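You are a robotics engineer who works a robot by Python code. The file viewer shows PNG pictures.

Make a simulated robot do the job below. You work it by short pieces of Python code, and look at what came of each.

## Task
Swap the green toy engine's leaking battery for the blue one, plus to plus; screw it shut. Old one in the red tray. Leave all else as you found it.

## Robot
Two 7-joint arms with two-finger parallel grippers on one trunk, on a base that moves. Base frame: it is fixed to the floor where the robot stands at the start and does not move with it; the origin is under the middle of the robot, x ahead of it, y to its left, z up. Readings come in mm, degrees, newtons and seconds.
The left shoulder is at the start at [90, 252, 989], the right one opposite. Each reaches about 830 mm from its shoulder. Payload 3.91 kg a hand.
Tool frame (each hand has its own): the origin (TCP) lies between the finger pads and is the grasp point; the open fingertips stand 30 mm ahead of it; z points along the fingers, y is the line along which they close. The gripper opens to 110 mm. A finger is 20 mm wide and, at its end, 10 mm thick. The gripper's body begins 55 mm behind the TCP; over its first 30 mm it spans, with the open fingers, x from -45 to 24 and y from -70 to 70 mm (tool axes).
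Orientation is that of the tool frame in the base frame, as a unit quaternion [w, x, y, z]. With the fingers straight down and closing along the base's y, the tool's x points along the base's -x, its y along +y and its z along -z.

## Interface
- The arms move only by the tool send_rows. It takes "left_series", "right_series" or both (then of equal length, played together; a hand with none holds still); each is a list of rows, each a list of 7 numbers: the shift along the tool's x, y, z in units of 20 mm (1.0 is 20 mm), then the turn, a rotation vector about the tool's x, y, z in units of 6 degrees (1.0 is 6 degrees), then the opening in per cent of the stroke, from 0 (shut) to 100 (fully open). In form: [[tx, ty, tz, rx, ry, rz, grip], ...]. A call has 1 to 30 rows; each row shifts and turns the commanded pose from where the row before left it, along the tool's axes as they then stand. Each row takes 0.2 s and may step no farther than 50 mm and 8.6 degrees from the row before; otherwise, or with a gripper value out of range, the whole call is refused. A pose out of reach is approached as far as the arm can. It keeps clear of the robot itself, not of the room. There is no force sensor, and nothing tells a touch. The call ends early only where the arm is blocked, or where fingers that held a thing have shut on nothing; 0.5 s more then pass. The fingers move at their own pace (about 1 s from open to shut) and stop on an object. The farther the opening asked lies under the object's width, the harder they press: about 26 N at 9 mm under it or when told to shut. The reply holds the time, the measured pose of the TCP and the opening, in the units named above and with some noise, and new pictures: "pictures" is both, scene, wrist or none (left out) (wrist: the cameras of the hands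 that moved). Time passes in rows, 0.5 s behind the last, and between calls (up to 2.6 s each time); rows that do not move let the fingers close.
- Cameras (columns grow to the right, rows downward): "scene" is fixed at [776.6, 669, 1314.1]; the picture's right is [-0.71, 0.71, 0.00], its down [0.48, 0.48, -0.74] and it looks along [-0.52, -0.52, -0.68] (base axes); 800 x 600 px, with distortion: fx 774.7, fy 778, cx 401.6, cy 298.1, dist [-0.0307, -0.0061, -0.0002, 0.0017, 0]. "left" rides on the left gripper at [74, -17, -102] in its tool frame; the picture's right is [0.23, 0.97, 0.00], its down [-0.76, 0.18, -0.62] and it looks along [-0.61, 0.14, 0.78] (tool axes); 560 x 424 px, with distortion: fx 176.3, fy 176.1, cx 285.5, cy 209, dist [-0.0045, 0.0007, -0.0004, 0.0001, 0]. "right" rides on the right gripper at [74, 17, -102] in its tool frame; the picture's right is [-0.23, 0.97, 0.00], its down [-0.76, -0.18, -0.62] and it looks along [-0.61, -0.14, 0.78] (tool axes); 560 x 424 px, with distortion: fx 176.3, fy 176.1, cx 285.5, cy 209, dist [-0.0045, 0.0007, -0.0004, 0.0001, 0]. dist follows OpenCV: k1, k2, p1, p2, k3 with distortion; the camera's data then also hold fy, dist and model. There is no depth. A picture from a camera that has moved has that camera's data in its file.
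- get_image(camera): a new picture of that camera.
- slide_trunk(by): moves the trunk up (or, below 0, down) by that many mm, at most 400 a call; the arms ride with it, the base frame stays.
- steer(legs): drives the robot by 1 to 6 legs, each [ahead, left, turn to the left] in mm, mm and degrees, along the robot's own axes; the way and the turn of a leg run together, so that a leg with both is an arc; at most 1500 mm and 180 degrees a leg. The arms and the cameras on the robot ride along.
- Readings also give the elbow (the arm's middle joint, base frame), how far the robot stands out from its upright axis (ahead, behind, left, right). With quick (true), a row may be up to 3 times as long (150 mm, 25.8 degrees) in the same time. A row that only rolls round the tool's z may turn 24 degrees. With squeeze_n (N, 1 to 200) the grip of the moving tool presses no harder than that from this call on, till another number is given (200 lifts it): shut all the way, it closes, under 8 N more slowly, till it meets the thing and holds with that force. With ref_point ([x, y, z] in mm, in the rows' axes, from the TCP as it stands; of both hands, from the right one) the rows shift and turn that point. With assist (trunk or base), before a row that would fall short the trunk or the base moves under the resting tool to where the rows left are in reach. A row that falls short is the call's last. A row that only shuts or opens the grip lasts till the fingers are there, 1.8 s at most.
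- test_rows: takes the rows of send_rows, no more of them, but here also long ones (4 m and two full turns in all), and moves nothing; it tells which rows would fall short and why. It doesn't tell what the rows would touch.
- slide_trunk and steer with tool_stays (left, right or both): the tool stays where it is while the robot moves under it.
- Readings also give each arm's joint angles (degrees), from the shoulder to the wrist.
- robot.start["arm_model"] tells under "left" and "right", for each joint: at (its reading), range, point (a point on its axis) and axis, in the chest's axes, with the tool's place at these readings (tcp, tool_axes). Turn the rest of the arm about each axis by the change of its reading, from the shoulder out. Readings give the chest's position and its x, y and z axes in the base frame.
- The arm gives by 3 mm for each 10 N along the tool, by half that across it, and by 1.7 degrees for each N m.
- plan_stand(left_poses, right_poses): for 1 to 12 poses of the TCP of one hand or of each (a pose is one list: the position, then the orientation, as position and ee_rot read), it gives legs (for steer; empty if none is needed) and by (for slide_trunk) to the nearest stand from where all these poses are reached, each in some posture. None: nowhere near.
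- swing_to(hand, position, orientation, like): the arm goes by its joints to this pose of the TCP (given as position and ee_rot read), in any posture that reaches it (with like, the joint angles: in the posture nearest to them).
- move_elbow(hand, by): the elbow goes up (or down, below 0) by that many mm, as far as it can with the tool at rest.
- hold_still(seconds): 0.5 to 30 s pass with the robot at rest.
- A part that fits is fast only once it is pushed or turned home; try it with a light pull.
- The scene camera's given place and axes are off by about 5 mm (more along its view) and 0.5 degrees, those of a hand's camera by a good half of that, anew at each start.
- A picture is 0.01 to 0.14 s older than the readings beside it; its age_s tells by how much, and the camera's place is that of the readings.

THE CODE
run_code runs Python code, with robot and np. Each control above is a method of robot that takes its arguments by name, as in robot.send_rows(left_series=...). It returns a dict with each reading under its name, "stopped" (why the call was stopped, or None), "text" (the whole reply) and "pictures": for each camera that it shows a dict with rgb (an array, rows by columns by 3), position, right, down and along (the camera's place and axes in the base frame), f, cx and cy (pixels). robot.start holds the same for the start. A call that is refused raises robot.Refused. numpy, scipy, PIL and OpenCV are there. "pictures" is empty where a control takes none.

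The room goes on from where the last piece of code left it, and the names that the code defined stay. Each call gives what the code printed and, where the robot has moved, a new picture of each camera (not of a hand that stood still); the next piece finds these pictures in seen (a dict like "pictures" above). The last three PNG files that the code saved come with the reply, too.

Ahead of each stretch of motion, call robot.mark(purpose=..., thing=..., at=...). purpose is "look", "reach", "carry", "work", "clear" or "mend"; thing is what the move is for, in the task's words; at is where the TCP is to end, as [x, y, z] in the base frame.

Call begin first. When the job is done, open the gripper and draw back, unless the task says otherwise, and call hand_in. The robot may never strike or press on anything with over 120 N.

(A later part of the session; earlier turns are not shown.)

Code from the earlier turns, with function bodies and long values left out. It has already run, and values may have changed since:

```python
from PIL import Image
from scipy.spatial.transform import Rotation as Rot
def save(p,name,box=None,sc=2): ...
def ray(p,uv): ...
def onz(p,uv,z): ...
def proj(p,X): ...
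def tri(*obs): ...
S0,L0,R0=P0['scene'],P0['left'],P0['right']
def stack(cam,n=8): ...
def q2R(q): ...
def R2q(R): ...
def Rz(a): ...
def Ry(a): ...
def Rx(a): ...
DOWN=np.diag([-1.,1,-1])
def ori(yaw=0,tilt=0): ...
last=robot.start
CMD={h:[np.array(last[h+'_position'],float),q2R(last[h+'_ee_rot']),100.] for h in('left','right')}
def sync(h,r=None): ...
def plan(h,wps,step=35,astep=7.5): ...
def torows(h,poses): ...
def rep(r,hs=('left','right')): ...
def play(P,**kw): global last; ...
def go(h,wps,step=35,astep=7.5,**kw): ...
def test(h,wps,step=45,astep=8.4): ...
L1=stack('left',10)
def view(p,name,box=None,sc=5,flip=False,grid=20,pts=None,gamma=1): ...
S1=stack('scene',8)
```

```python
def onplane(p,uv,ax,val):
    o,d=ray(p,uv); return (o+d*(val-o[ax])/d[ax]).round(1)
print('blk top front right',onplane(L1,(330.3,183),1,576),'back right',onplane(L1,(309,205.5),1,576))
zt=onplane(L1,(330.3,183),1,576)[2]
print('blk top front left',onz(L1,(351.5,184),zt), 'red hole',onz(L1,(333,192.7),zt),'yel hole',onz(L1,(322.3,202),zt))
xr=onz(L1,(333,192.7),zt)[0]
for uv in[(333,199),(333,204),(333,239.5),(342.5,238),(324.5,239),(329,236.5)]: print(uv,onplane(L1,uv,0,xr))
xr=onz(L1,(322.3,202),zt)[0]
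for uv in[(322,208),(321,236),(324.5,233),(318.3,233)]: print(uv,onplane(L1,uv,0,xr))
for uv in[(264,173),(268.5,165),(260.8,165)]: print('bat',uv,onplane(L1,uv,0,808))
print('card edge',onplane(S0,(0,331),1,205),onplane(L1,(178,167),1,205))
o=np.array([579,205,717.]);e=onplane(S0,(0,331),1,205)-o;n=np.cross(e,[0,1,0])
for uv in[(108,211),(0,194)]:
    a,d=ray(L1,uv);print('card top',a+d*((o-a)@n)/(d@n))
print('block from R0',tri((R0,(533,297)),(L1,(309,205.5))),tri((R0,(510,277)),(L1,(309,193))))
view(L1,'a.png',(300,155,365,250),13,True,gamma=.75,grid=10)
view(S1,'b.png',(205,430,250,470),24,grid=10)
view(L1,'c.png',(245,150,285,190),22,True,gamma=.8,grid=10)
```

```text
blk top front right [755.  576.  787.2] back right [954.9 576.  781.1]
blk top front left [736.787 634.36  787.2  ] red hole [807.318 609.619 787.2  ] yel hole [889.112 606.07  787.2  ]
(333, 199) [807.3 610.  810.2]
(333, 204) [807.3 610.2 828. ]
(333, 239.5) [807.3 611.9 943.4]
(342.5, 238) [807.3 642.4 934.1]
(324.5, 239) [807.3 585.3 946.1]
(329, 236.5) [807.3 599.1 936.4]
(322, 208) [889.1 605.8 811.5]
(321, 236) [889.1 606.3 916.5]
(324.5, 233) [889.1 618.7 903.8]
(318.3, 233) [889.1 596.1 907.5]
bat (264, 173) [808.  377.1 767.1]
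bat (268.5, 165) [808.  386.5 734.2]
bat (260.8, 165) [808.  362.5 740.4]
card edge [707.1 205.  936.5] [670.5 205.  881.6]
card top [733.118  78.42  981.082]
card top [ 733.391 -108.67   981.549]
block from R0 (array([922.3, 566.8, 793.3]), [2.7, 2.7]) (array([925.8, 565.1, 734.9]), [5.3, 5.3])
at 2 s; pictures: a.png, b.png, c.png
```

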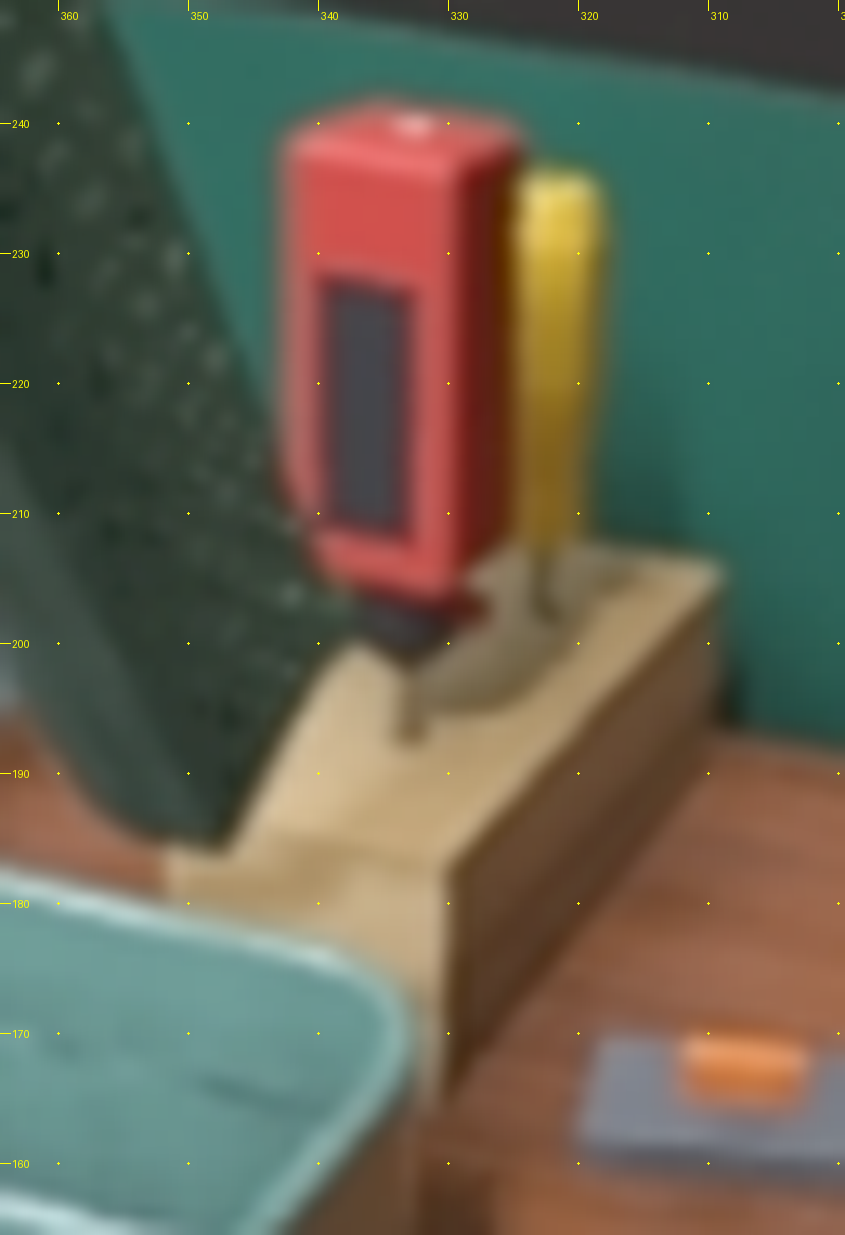

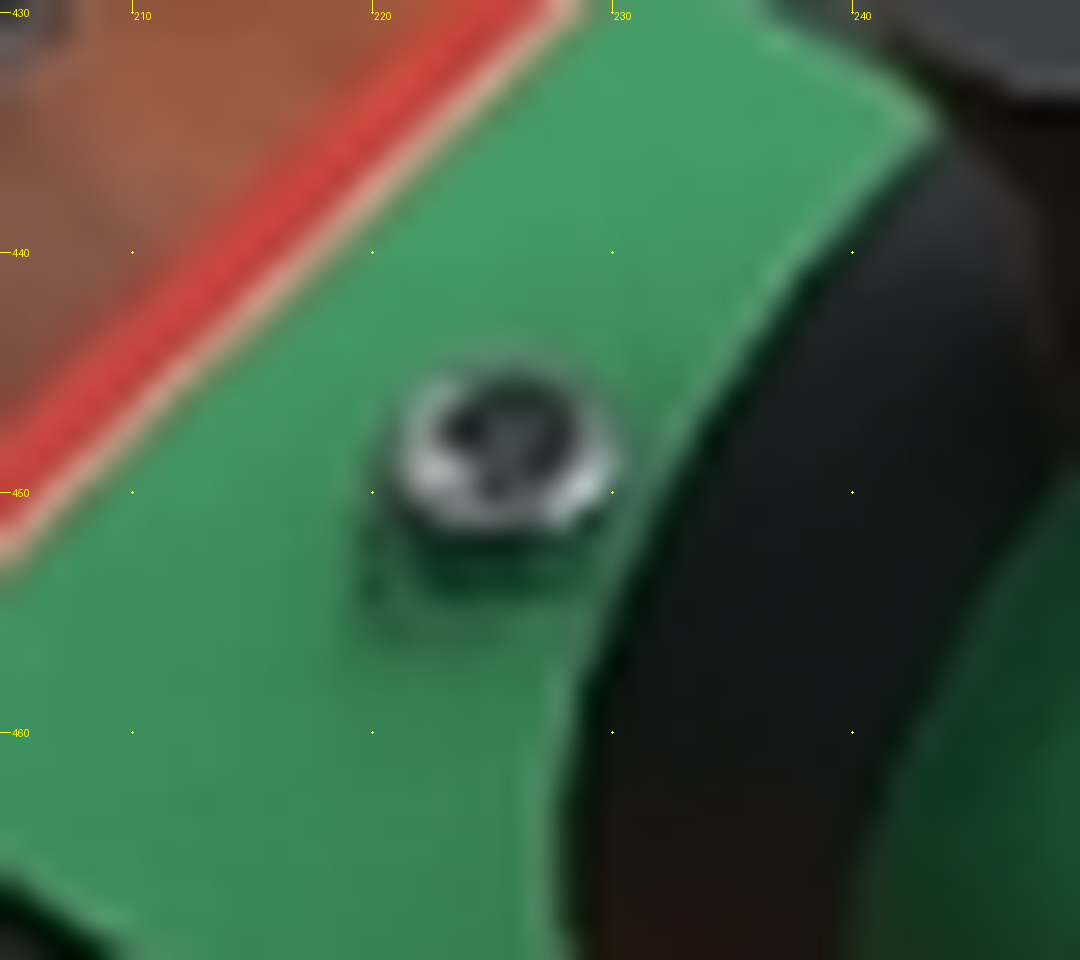

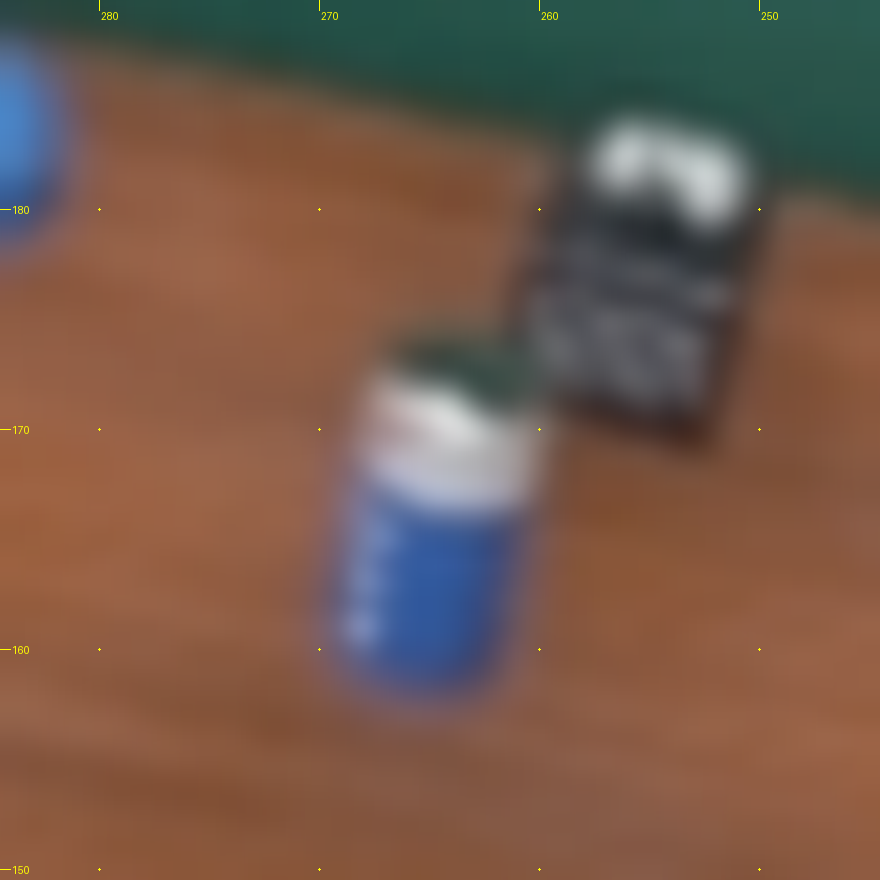

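```python
AM=robot.start['arm_model']
from scipy.optimize import least_squares
def fk(h,J,ch=None):
    m=AM[h]; R=np.eye(3);t=np.zeros(3);pts=[]
    for i in range(7):
        a=np.array(m['axis'][i]);a=a/np.linalg.norm(a);p=np.array(m['point'][i]);pts.append(R@p+t)
        Ri=Rot.from_rotvec(a*np.radians(J[i]-m['at'][i])).as_matrix()
        t=t+R@(p-Ri@p);R=R@Ri
    cp,CA=ch if ch else (np.array(last['chest position']),np.array(last['chest axes']).T)
    return cp+CA@(R@np.array(m['tcp'])+t), CA@R@np.array(m['tool_axes']).T, [cp+CA@p for p in pts]
p,R,pts=fk('left',last['left_joint angles']);print(p,R2q(R),last['left_ee_rot'],pts[3],pts[5])
def ik(h,p,R,J0,ch=None,w=.02):
    lo,hi=np.array(AM[h]['range']).T
    def f(J):
        a,B,_=fk(h,J,ch); return np.r_[a-p,200*Rot.from_matrix(B@R.T).as_rotvec(),w*(J-J0)]
    s=least_squares(f,np.clip(J0,lo+4,hi-4),bounds=(lo+3,hi-3)); return s.x.round(0),round(float(np.linalg.norm(s.fun[:6])),1),fk(h,s.x,ch)[2][3].round(0)
LP=dict(drv=([807,610,915],ori(0)),drv90=([807,610,915],ori(-80)),up=([807,610,1000],ori(0)),scr=([596,268,930],ori(0)),scrup=([596,268,1000],ori(0)),old=([585,335,770],ori(-79)),tray=([870,225,765],ori(-50,30)),new=([808,373,750],ori(-60,45)),ins1=([585,335,770],ori(-79,-35)),ins2=([585,335,770],ori(-79,35)))
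RP=dict(shell=([578,360,800],ori(101)),shellup=([500,200,900],ori(101)),park=([470,80,950],ori(60)))
print(robot.plan_stand(left_poses=[list(p)+R2q(R) for p,R in LP.values()],right_poses=[list(p)+R2q(R) for p,R in RP.values()]))
for b in([190,270,0],[190,270,60]):
    ch=(np.array(last['chest position'])+b,np.array(last['chest axes']).T);print(b)
    for k,(p,R) in LP.items(): print(' ',k,*ik('left',np.array(p),R,np.array(last['left_joint angles']),ch))
    for k,(p,R) in RP.items(): print(' ',k,*ik('right',np.array(p),R,np.array(last['right_joint angles']),ch))
print(last['text'])
print('knee',[onplane(S0,uv,1,110) for uv in[(462,362),(425,345)]],'toe',onz(S0,(450,487),10))
```

```text
[ 438.037  399.669 1019.027] [0.25979499537324174, -0.0006715529048606782, 0.9656634671156817, 0.00042151374128619225] [0.26, -0.001, 0.966, 0.0] [  78.958  552.141 1134.495] [ 342.755  399.438 1183.401]
{'stopped': None, 'text': 'legs: [[150.0, 450.0, 0.0], [0.0, 0.0, -30.0]]\nby: 100.0', 'legs': [[150.0, 450.0, 0.0], [0.0, 0.0, -30.0]], 'by': 100.0, 'pictures': {}}
[190, 270, 0]
  drv [-16. 144.  43.  74. 125. -79.  22.] 0.0 [ 515.  701. 1144.]
  drv90 [-16. 144.  43.  74. 125. -79. -58.] 0.0 [ 515.  701. 1144.]
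  up [-16. 144.  56.  65. 121. -95.  21.] 0.1 [ 514.  697. 1149.]
  scr [-32. 144.  90. 124. 110. -74.  89.] 87.4 [ 546.  693. 1094.]
  scrup [-22. 144.  90. 120. 120. -75.  85.] 91.2 [ 522.  693. 1141.]
  old [-59. 144.  90. 128.  84. -83.  13.] 36.3 [565. 693. 961.]
  tray [-63. 144.  88.  99.  70. -37.  18.] 129.9 [562. 693. 941.]
  new [-43. 144.  56.  96. 108. -17. -14.] 0.0 [ 561.  697. 1025.]
  ins1 [ -59.  144.   90.  126.   89. -101.   13.] 119.5 [565. 693. 959.]
  ins2 [-20. 144.  31. 134. 161.   1. -71.] 44.1 [ 525.  705. 1121.]
  shell [ 117.   -2.  -82.  101.   83. -100.    0.] 0.0 [607.  57. 940.]
  shellup [ 120.   19.  -63.  134.  104. -112.   16.] 0.0 [602. -65. 968.]
  park [ 129.   42.  -53.  141.  126. -112.   47.] 15.8 [ 540. -189. 1017.]
[190, 270, 60]
  drv [-19. 144.  39.  77. 125. -71.  23.] 0.0 [ 524.  702. 1187.]
  drv90 [-19. 144.  39.  77. 125. -71. -57.] 0.0 [ 524.  702. 1187.]
  up [-15. 144.  45.  72. 125. -83.  22.] 0.0 [ 512.  700. 1208.]
  scr [-42. 144.  90. 127. 100. -73.  91.] 86.0 [ 560.  693. 1106.]
  scrup [-30. 144.  90. 124. 112. -74.  88.] 87.7 [ 543.  693. 1162.]
  old [-63. 144.  83. 127.  76. -77.  13.] 38.3 [561. 693. 998.]
  tray [-63. 144.  81.  97.  68. -31.  20.] 139.4 [561. 693. 998.]
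  new [-55. 144.  62.  91.  99. -17. -13.] 0.0 [ 564.  696. 1030.]
  ins1 [-63. 144.  84. 125.  82. -96.  12.] 121.5 [562. 693. 999.]
  ins2 [-40. 144.  48. 131.  54. -25.  33.] 0.0 [ 558.  699. 1096.]
  shell [114.  -1. -89. 100.  78. -93.  -1.] 0.0 [604.  53. 979.]
  shellup [ 111.   20.  -68.  137.   92. -112.   14.] 0.0 [593. -71. 974.]
  park [ 119.   42.  -58.  141.  116. -112.   43.] 38.6 [ 542. -188. 1030.]
t: 1.7
left_position: [438.1, 400.6, 1018.5]
left_ee_rot: [0.26, -0.001, 0.966, 0.0]
left_gripper_width: 110.0
left_joint angles: [52.0, 114.7, 8.9, 124.4, 106.6, -71.4, 36.8]
left_elbow: [81.0, 550.3, 1135.1]
right_position: [365.1, -0.1, 911.1]
right_ee_rot: [0.001, 0.001, 1.0, 0.0]
right_gripper_width: 110.1
right_joint angles: [120.6, 7.9, -64.0, 115.9, 96.2, -115.2, 108.1]
right_elbow: [421.7, -272.8, 968.4]
left joints allow a turn about the tool's z of: [210.0, -150.0]
trunk travel left (down, up): [-248.0, 267.0]
robot x, y, heading: [-0.3, 1.2, -0.2]
stands out: [484.0, 321.0, 632.0, 345.0]
chest position: [73.0, -0.3, 1000.4]
chest axes: [[0.8056, 0.0, -0.5925], [0.0, 1.0, 0.0], [0.5925, 0.0, 0.8056]]
knee [array([ 70.9, 110. , 344.6]), array([165.1, 110. , 455.2])] toe [ 93.049 121.83   10.   ]
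at 2 s; pictures: scene
```

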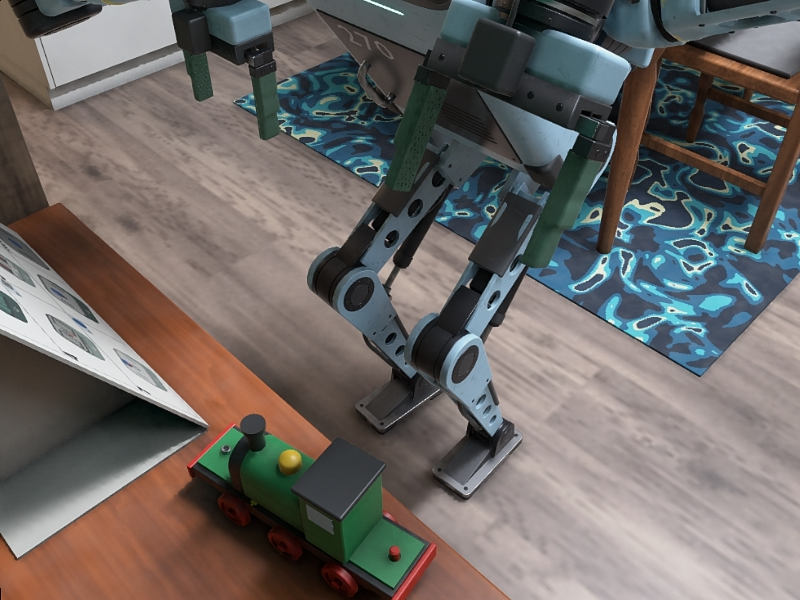

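```python
def chest(x,y,hd,z=1090,pitch=27,cx=55):
    return (np.array([x,y,0])+Rz(hd)@np.array([cx,0,z]),Rz(hd)@Ry(pitch))
JN=np.array([105,30,-70,90,90,-80,60.])
for b in([210,280,0],[200,340,-12],[190,400,-22],[150,450,-30]):
    ch=chest(*b);print(b)
    for k,(p,R) in LP.items(): print(' ',k,*ik('left',np.array(p),R,JN,ch))
    for k,(p,R) in RP.items(): print(' ',k,*ik('right',np.array(p),R,JN,ch))
```

```text
[210, 280, 0]
  drv [112.  46. -77.  80.  85. -98.  33.] 0.0 [ 535.  750. 1064.]
  drv90 [113.  46. -79.  80.  85. -97. -47.] 0.0 [ 535.  751. 1067.]
  up [ 120.   44.  -75.   76.   88. -107.   32.] 0.0 [ 542.  741. 1101.]
  scr [115.  12. -82. 111.  92. -98.  99.] 0.0 [ 614.  573. 1076.]
  scrup [ 124.   12.  -78.  108.  101. -101.   99.] 0.0 [ 612.  570. 1127.]
  old [102.  24. -97. 118.  72. -85.  17.] 0.0 [587. 641. 998.]
  tray [ 99.   3. -86.  55.  72. -52.   3.] 0.0 [601. 520. 980.]
  new [ 87.  37. -79.  89.  76. -37. -14.] 0.0 [531. 708. 942.]
  ins1 [ 104.    4. -104.   97.   86. -111.   18.] 0.0 [ 607.  527. 1001.]
  ins2 [ 90.  45. -92. 128.  57. -51.   8.] 0.0 [512. 744. 961.]
  shell [107.   1. -96. 101.  78. -86.   0.] 0.0 [ 610.   54. 1017.]
  shellup [111.  26. -83. 140.  90. -97.  12.] 0.0 [ 593.  -92. 1052.]
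  park [ 103.   45.  -59.  141.  110. -112.   39.] 51.0 [ 533. -189. 1034.]
[200, 340, -12]
  drv [108.  60. -74.  93.  86. -99.  44.] 0.0 [ 567.  799. 1060.]
  drv90 [109.  60. -75.  93.  86. -98. -36.] 0.0 [ 567.  799. 1062.]
  up [ 117.   58.  -71.   89.   90. -109.   44.] 0.0 [ 577.  789. 1090.]
  scr [115.  16. -81. 112.  91. -98. 107.] 0.0 [ 658.  567. 1075.]
  scrup [ 124.   16.  -78.  109.  101. -101.  107.] 0.0 [ 655.  564. 1126.]
  old [101.  28. -96. 120.  71. -86.  27.] 0.0 [639. 637. 994.]
  tray [ 99.  13. -87.  63.  67. -52.  15.] 0.0 [642. 552. 983.]
  new [ 88.  47. -84.  97.  63. -33.   7.] 0.0 [584. 744. 962.]
  ins1 [ 103.    9. -101.   97.   88. -111.   25.] 0.0 [643. 527. 992.]
  ins2 [ 87.  48. -91. 132.  47. -54.  23.] 0.0 [579. 749. 957.]
  shell [107.  -3. -96.  98.  79. -86. -11.] 0.0 [ 546.   54. 1020.]
  shellup [111.  27. -83. 134.  89. -97.  -6.] 0.0 [ 496. -106. 1053.]
  park [ 108.   50.  -66.  141.  102. -105.   19.] 9.7 [ 396. -204. 1057.]
[190, 400, -22]
  drv [106.  69. -72. 100.  88. -98.  52.] 0.0 [ 597.  832. 1062.]
  drv90 [106.  69. -73. 101.  88. -98. -28.] 0.0 [ 597.  833. 1063.]
  up [ 115.   67.  -68.   97.   92. -110.   53.] 0.0 [ 608.  821. 1085.]
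  scr [115.  19. -81. 109.  91. -99. 112.] 0.0 [ 683.  560. 1073.]
  scrup [ 123.   18.  -78.  107.  100. -102.  112.] 0.0 [ 680.  558. 1123.]
  old [100.  30. -95. 119.  71. -86.  33.] 0.0 [673. 629. 992.]
  tray [ 99.  20. -87.  65.  65. -53.  23.] 0.0 [670. 568. 985.]
  new [ 85.  53. -82. 102.  52. -33.  22.] 0.0 [624. 763. 967.]
  ins1 [ 101.   12.  -98.   94.   90. -111.   29.] 0.0 [662. 525. 987.]
  ins2 [ 85.  49. -89. 133.  40. -57.  34.] 0.0 [629. 742. 954.]
  shell [107.  -4. -96.  95.  80. -85. -23.] 0.0 [ 484.   68. 1022.]
  shellup [111.  27. -83. 126.  89. -97. -24.] 0.0 [ 404.  -91. 1054.]
  park [ 111.   49.  -71.  132.   97. -104.    1.] 0.0 [ 299. -166. 1064.]
[150, 450, -30]
  drv [105.  73. -72.  97.  88. -98.  54.] 0.0 [ 602.  837. 1065.]
  drv90 [106.  73. -72.  97.  88. -98. -26.] 0.0 [ 602.  837. 1066.]
  up [ 114.   70.  -68.   94.   90. -110.   54.] 0.0 [ 612.  825. 1085.]
  scr [ 114.   23.  -80.  103.   89. -100.  109.] 0.0 [ 666.  564. 1069.]
  scrup [ 122.   22.  -77.  100.   97. -103.  109.] 0.0 [ 664.  560. 1115.]
  old [100.  34. -92. 113.  73. -85.  31.] 0.0 [662. 632. 995.]
  tray [100.  21. -85.  55.  68. -51.  18.] 0.0 [651. 556. 989.]
  new [ 86.  55. -81.  97.  53. -32.  24.] 0.0 [627. 762. 973.]
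  ins1 [ 101.   16.  -96.   86.   90. -111.   25.] 0.0 [643. 528. 990.]
  ins2 [ 86.  51. -87. 128.  42. -56.  35.] 0.0 [632. 741. 963.]
  shell [107.  -9. -95.  81.  81. -85. -40.] 0.0 [ 404.  107. 1022.]
  shellup [113.  22. -84. 111.  88. -96. -42.] 0.0 [ 317.  -47. 1059.]
  park [ 113.   39.  -75.  113.   92. -103.  -16.] 0.0 [ 233. -105. 1070.]
at 2 s; pictures: none, as the robot has not moved
```

```python
print('chair',onz(S0,(605,250),0),onz(S0,(755,248),0),'disc',onz(L0,(391,155),0),'cab',onz(L0,(432,178),0),onz(L0,(457,180),120),'table corner',onz(L0,(449,232),717),'white',onz(L1,(421,195),717))
robot.mark(purpose='reach',thing='screwdriver in its block',at=[713,640,1120])
last=robot.slide_trunk(by=100); print(last['text'])
```

```text
chair [-755.97  -86.87    0.  ] [-1051.927   196.813     0.   ] disc [ 508.587 1133.324    0.   ] cab [ 591.419 1513.698    0.   ] [ 529.378 1555.289  120.   ] table corner [514.41  965.764 717.   ] white [813.045 966.53  717.   ]
t: 3.5
left_position: [438.8, 399.0, 1118.0]
left_ee_rot: [0.26, 0.0, 0.966, 0.0]
left_gripper_width: 110.0
left_joint angles: [39.2, 114.0, 15.8, 121.4, 105.7, -72.3, 36.9]
left_elbow: [80.3, 552.4, 1228.7]
right_position: [366.7, 1.1, 1011.4]
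right_ee_rot: [0.0, 0.001, 1.0, 0.0]
right_gripper_width: 110.1
right_joint angles: [116.4, 8.8, -64.4, 113.0, 96.0, -114.7, 104.6]
right_elbow: [406.1, -275.9, 1071.2]
trunk travel left (down, up): [-348.0, 167.0]
robot x, y, heading: [-0.3, 1.2, -0.2]
stands out: [464.0, 307.0, 632.0, 347.0]
chest position: [56.7, 0.9, 1094.5]
chest axes: [[0.8582, 0.0, -0.5133], [0.0, 1.0, 0.0], [0.5133, 0.0, 0.8582]]
at 4 s; pictures: scene, right, left
```

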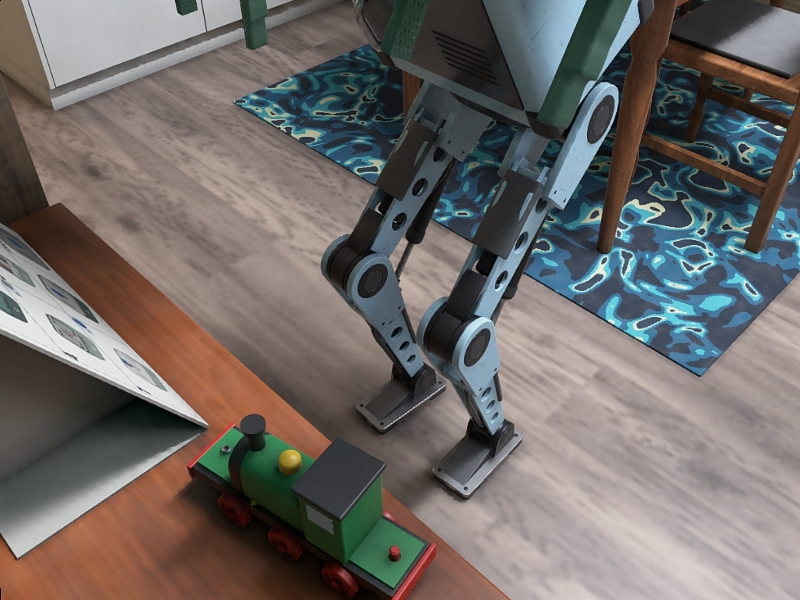

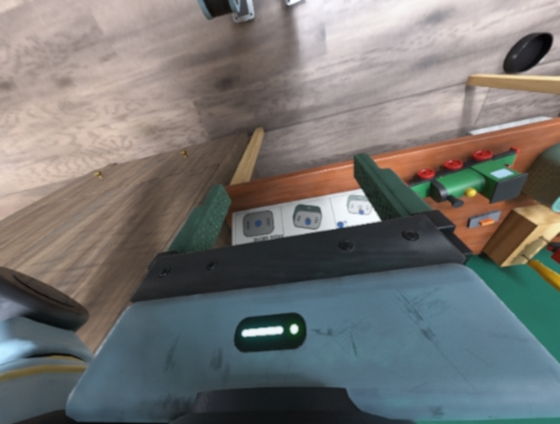

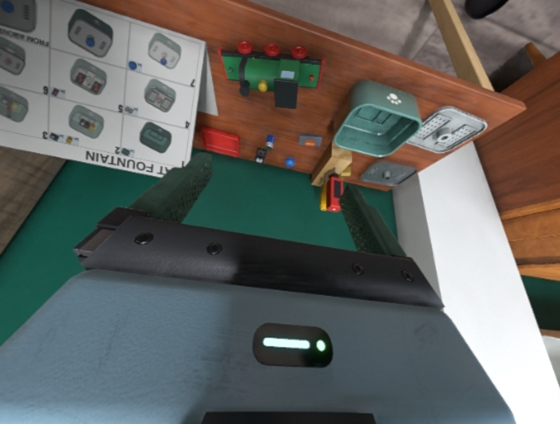

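```python
L2=stack('left',6);R2=stack('right',6)
leg=Rz(6.2)[:2,:2]@np.array([200,339])*1.002
last=robot.steer(legs=[[float(leg[0]),float(leg[1]),-11.8]]); print(last['text'])
sync('left');sync('right')
L3=stack('left',10);R3=stack('right',6)
view(L3,'a.png',(0,0,560,280),2.7,True)
view(R3,'b.png',(0,0,560,280),2.7,True)
```

```text
t: 7.6
left_position: [705.7, 650.2, 1120.2]
left_ee_rot: [0.259, 0.094, 0.961, -0.026]
left_gripper_width: 110.0
left_joint angles: [39.2, 114.1, 15.9, 121.3, 105.7, -72.3, 36.8]
left_elbow: [383.6, 870.8, 1228.9]
right_position: [555.0, 273.2, 1011.9]
right_ee_rot: [-0.001, 0.099, 0.995, -0.001]
right_gripper_width: 110.1
right_joint angles: [116.5, 8.6, -64.4, 112.9, 96.0, -114.7, 104.6]
right_elbow: [537.7, -7.0, 1071.7]
trunk travel left (down, up): [-348.0, 166.0]
robot x, y, heading: [197.5, 343.6, -11.3]
stands out: [465.0, 307.0, 632.0, 346.0]
chest position: [251.2, 332.3, 1093.1]
chest axes: [[0.8413, -0.169, -0.5134], [0.1968, 0.9805, -0.0003], [0.5034, -0.1008, 0.8581]]
at 8 s; pictures: scene, right, left, a.png, b.png
```

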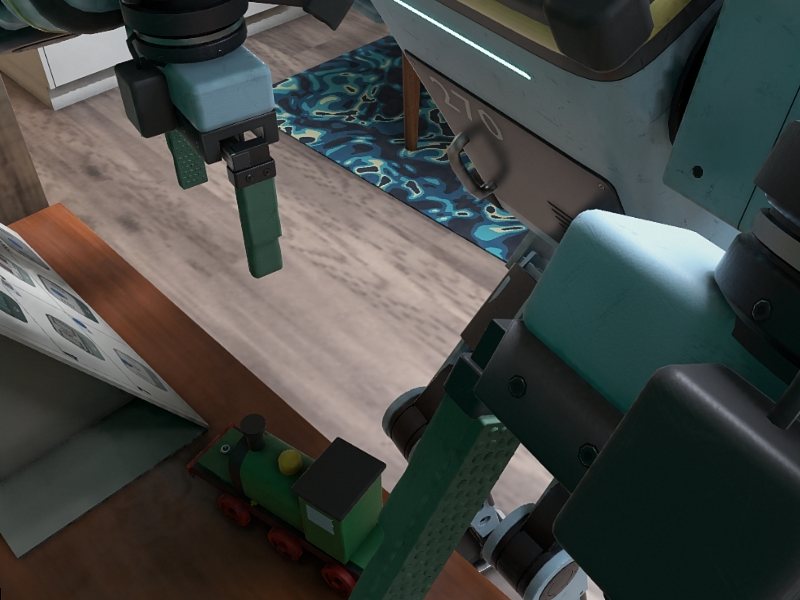

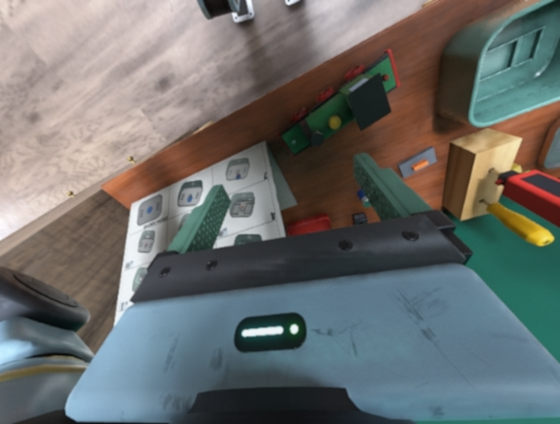

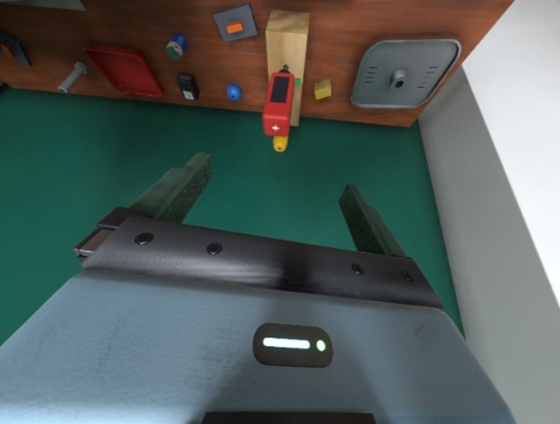

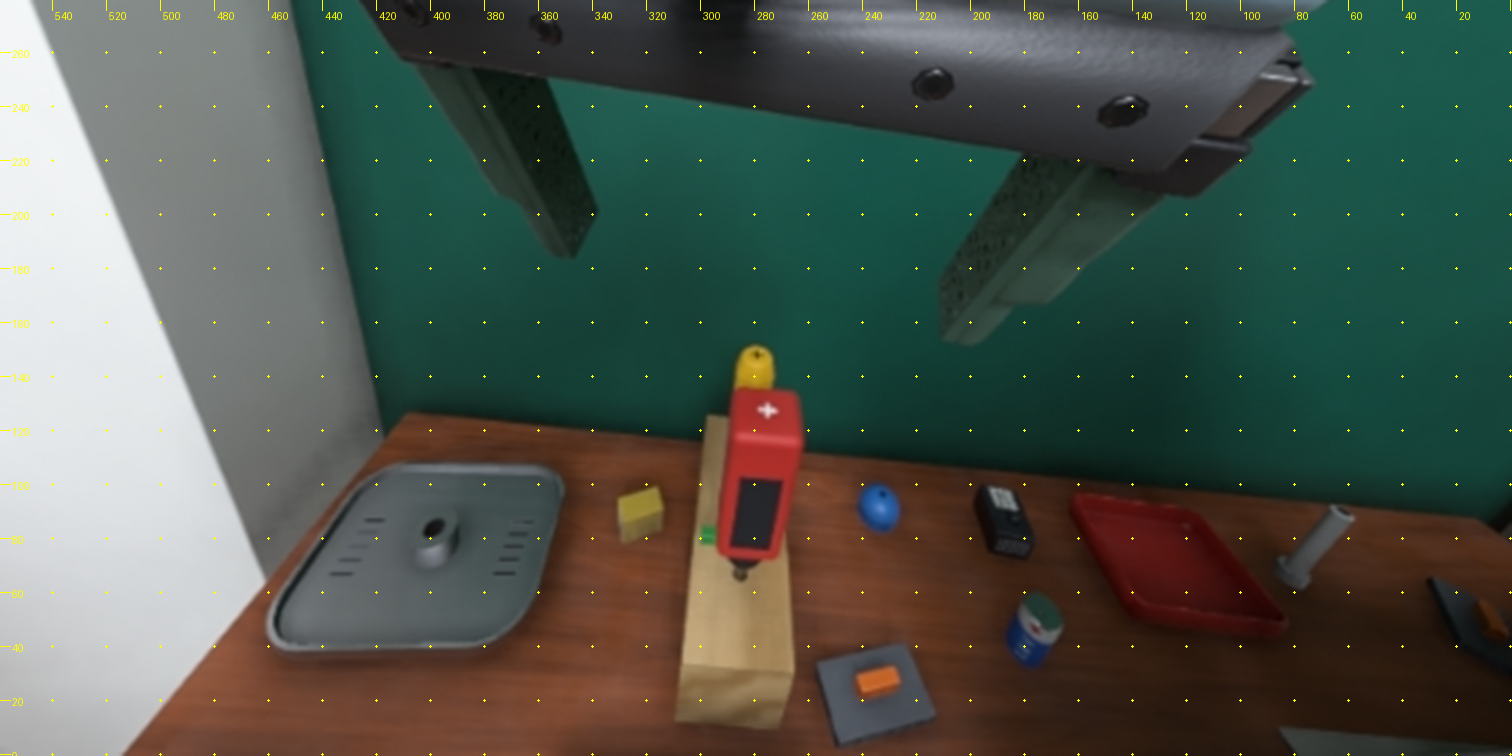

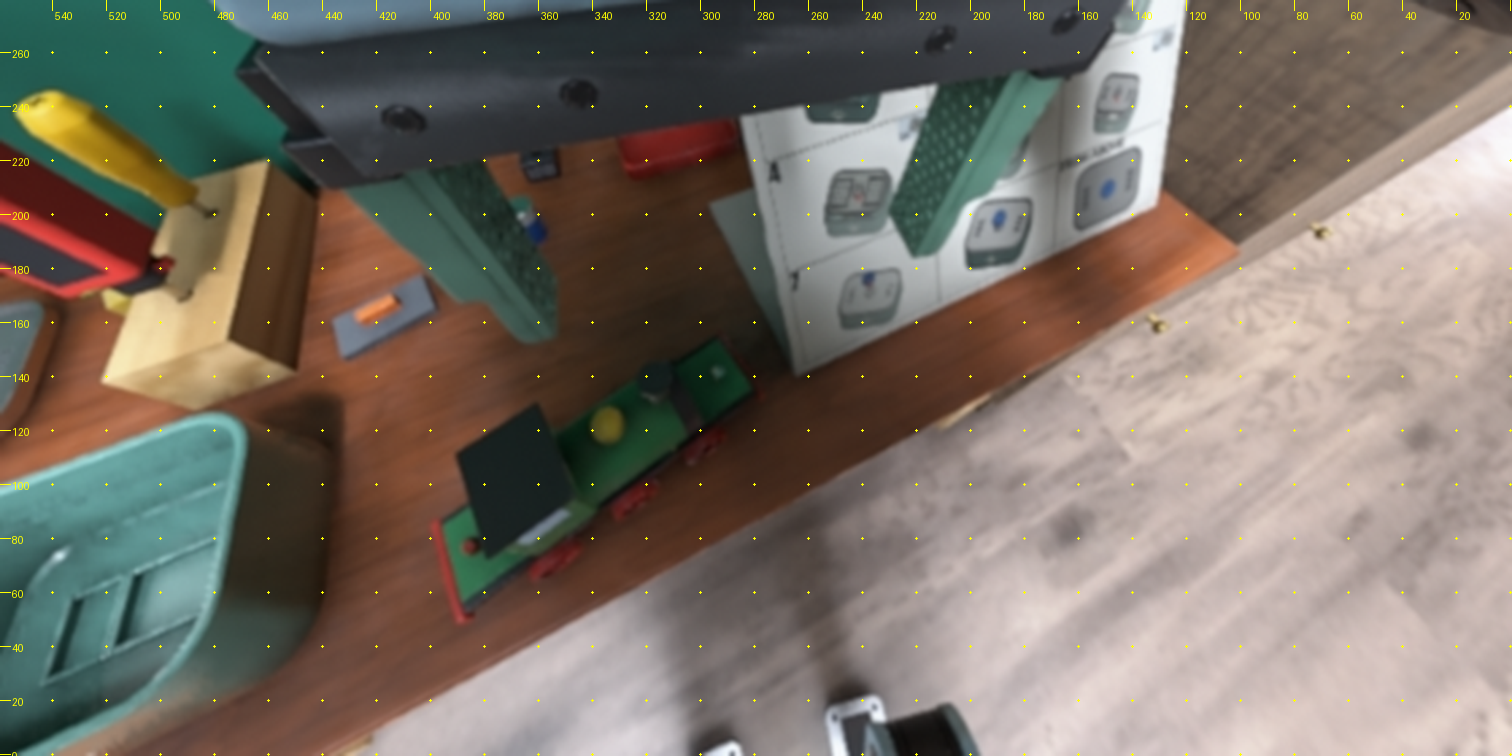

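```python
view(L3,'a.png',(240,50,330,160),11,True,gamma=.7,grid=10)
view(R3,'b.png',(470,140,560,255),11,True,gamma=.7,grid=10)
view(L3,'c.png',(155,25,200,70),18,True,gamma=.6,grid=10)
```

```text
at 8 s; pictures: a.png, b.png, c.png
```

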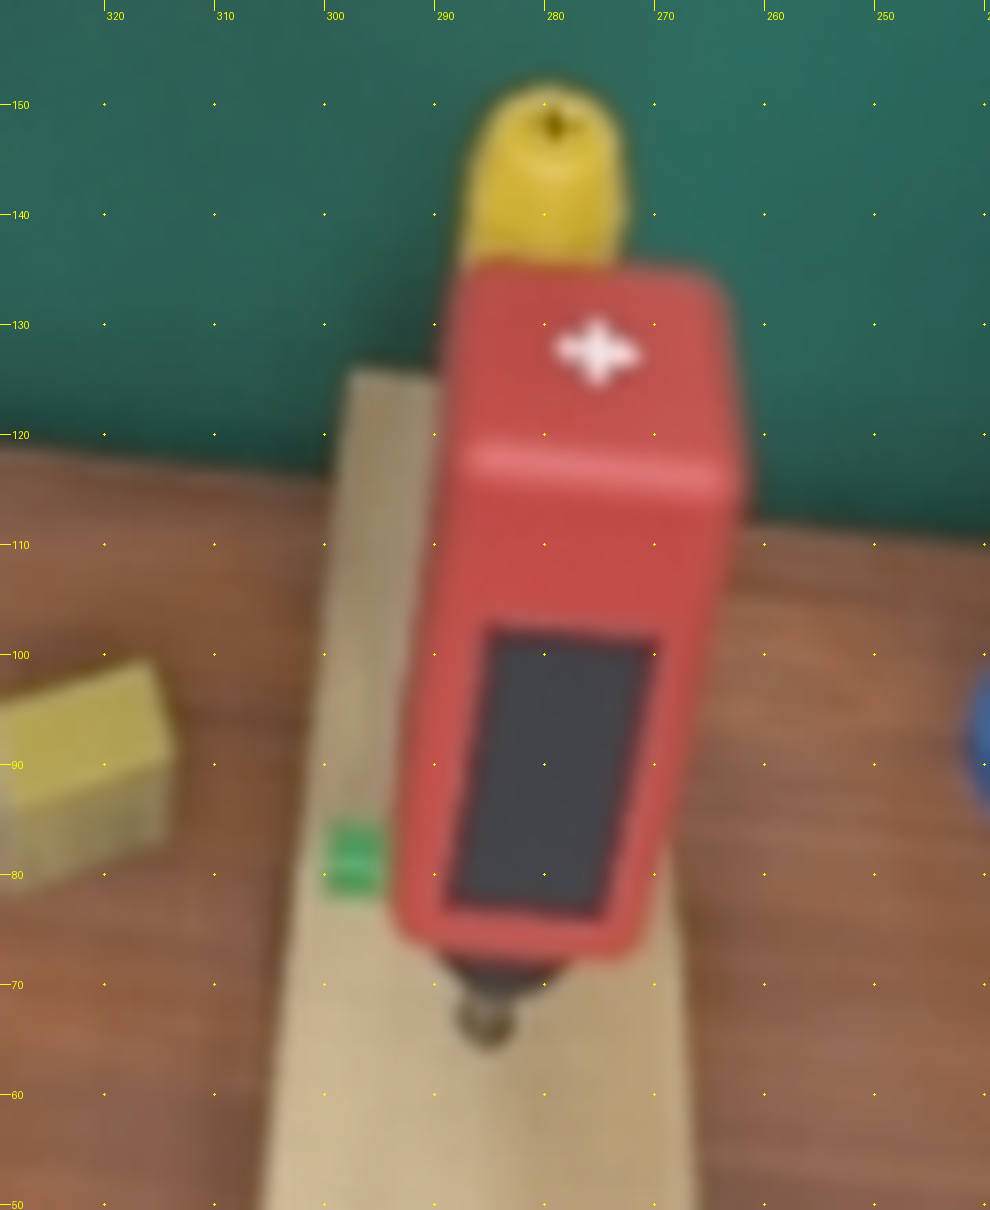

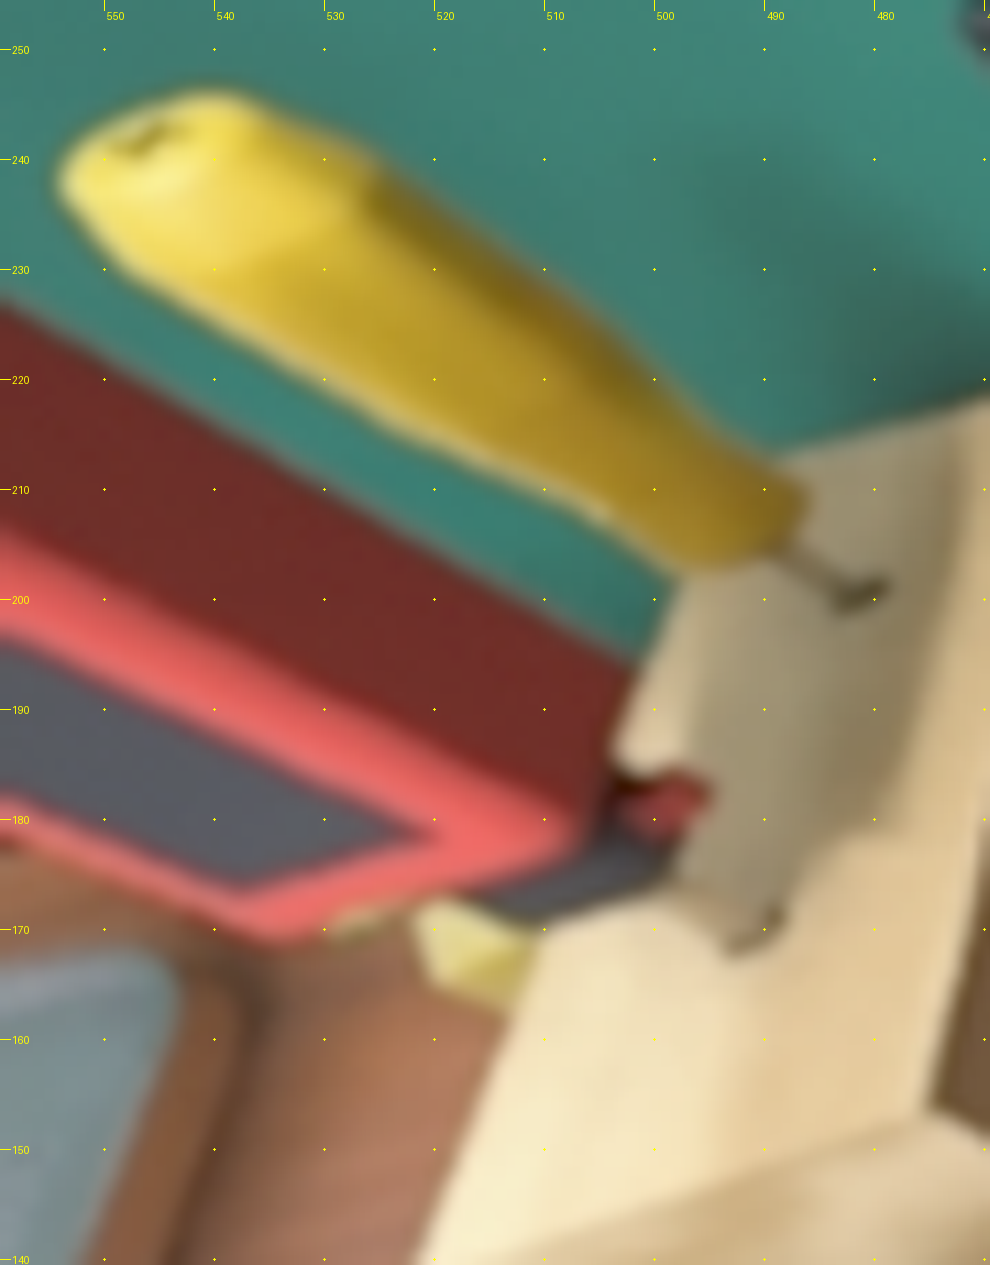

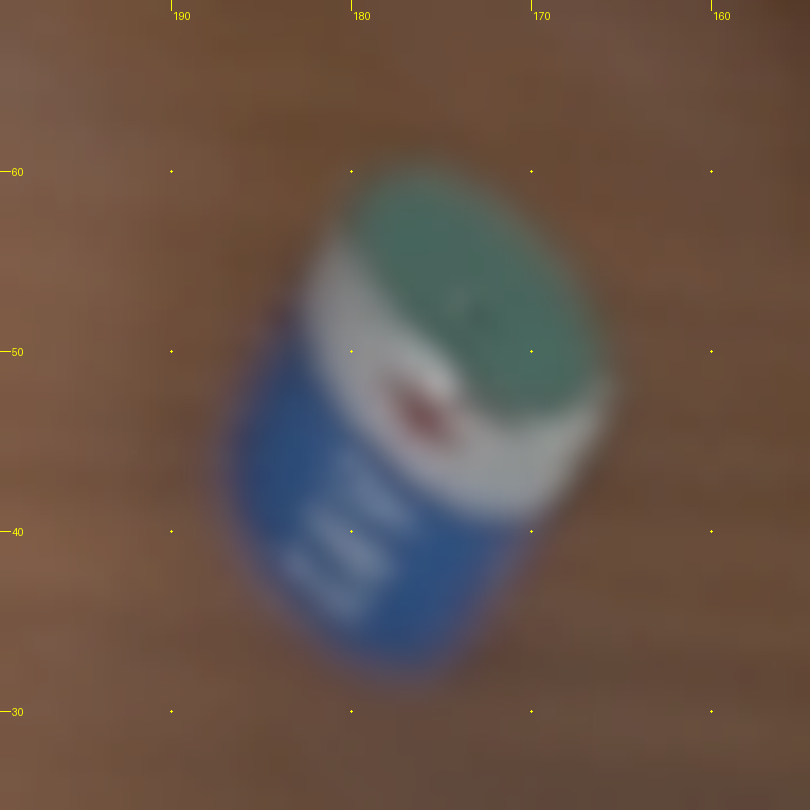

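```python
view(R3,'a.png',(255,40,410,165),9,False,gamma=.55,grid=10)
view(L1,'b.png',(180,60,330,150),9,False,gamma=.7,grid=10)
view(S1,'c.png',(180,405,445,600),5.5,False,gamma=.7,grid=10)
```

```text
at 8 s; pictures: a.png, b.png, c.png
```

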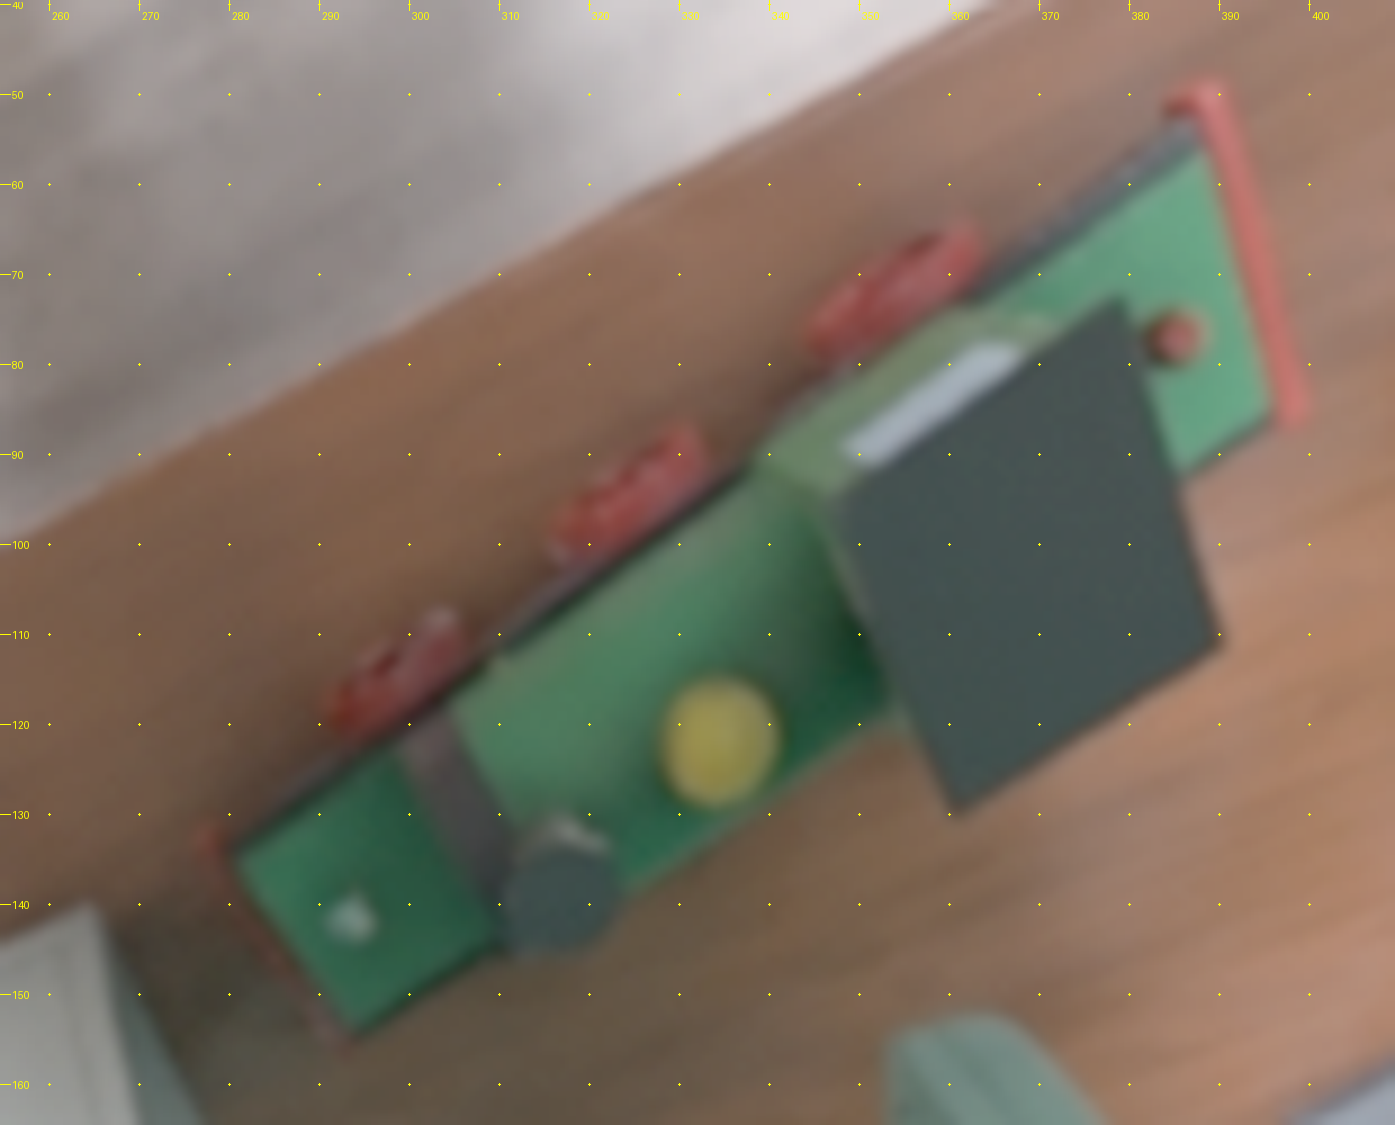

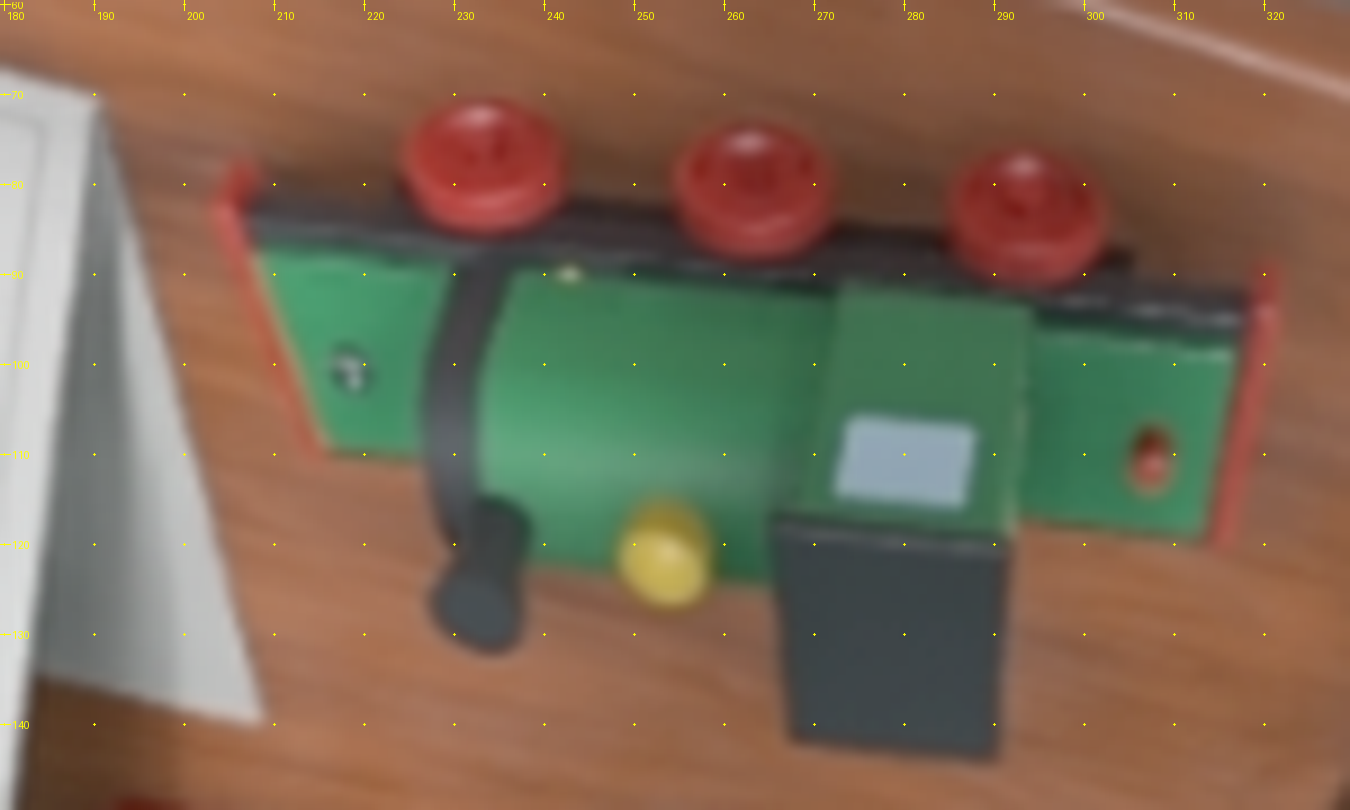

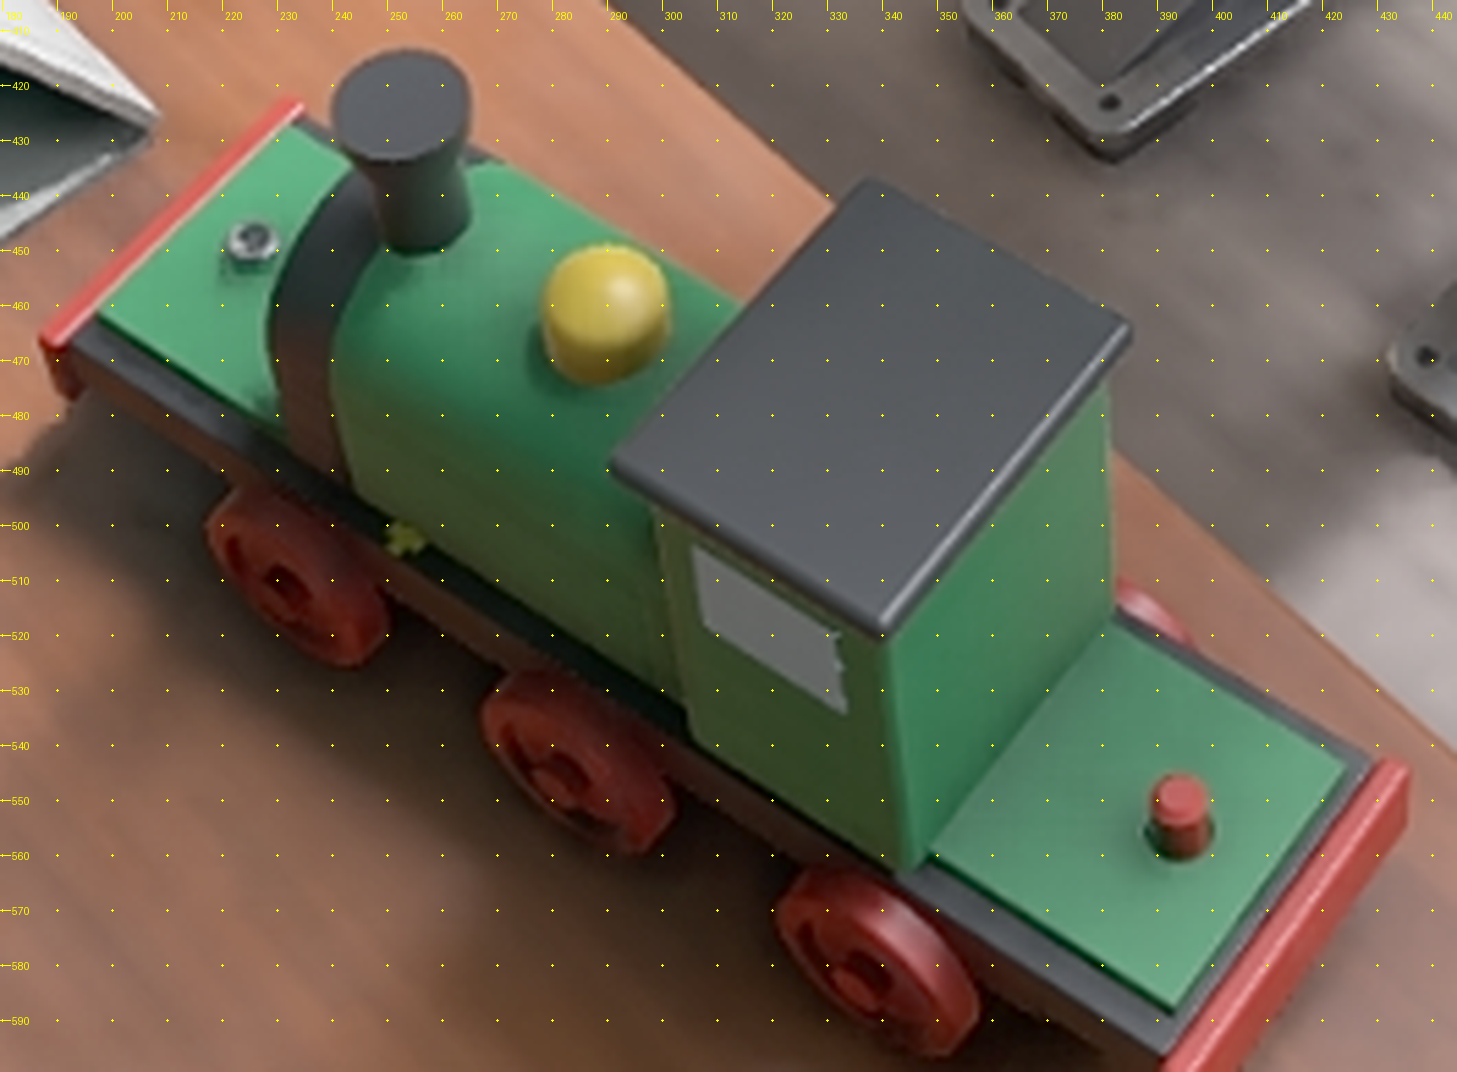

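```python
view(R3,'a.png',(390,115,560,255),8,False,gamma=.8,grid=10)
view(L3,'b.png',(205,0,340,155),8,False,gamma=.8,grid=10)
view(L2,'c.png',(195,30,365,220),7,False,gamma=.7,grid=10)
```

```text
at 8 s; pictures: a.png, b.png, c.png
```

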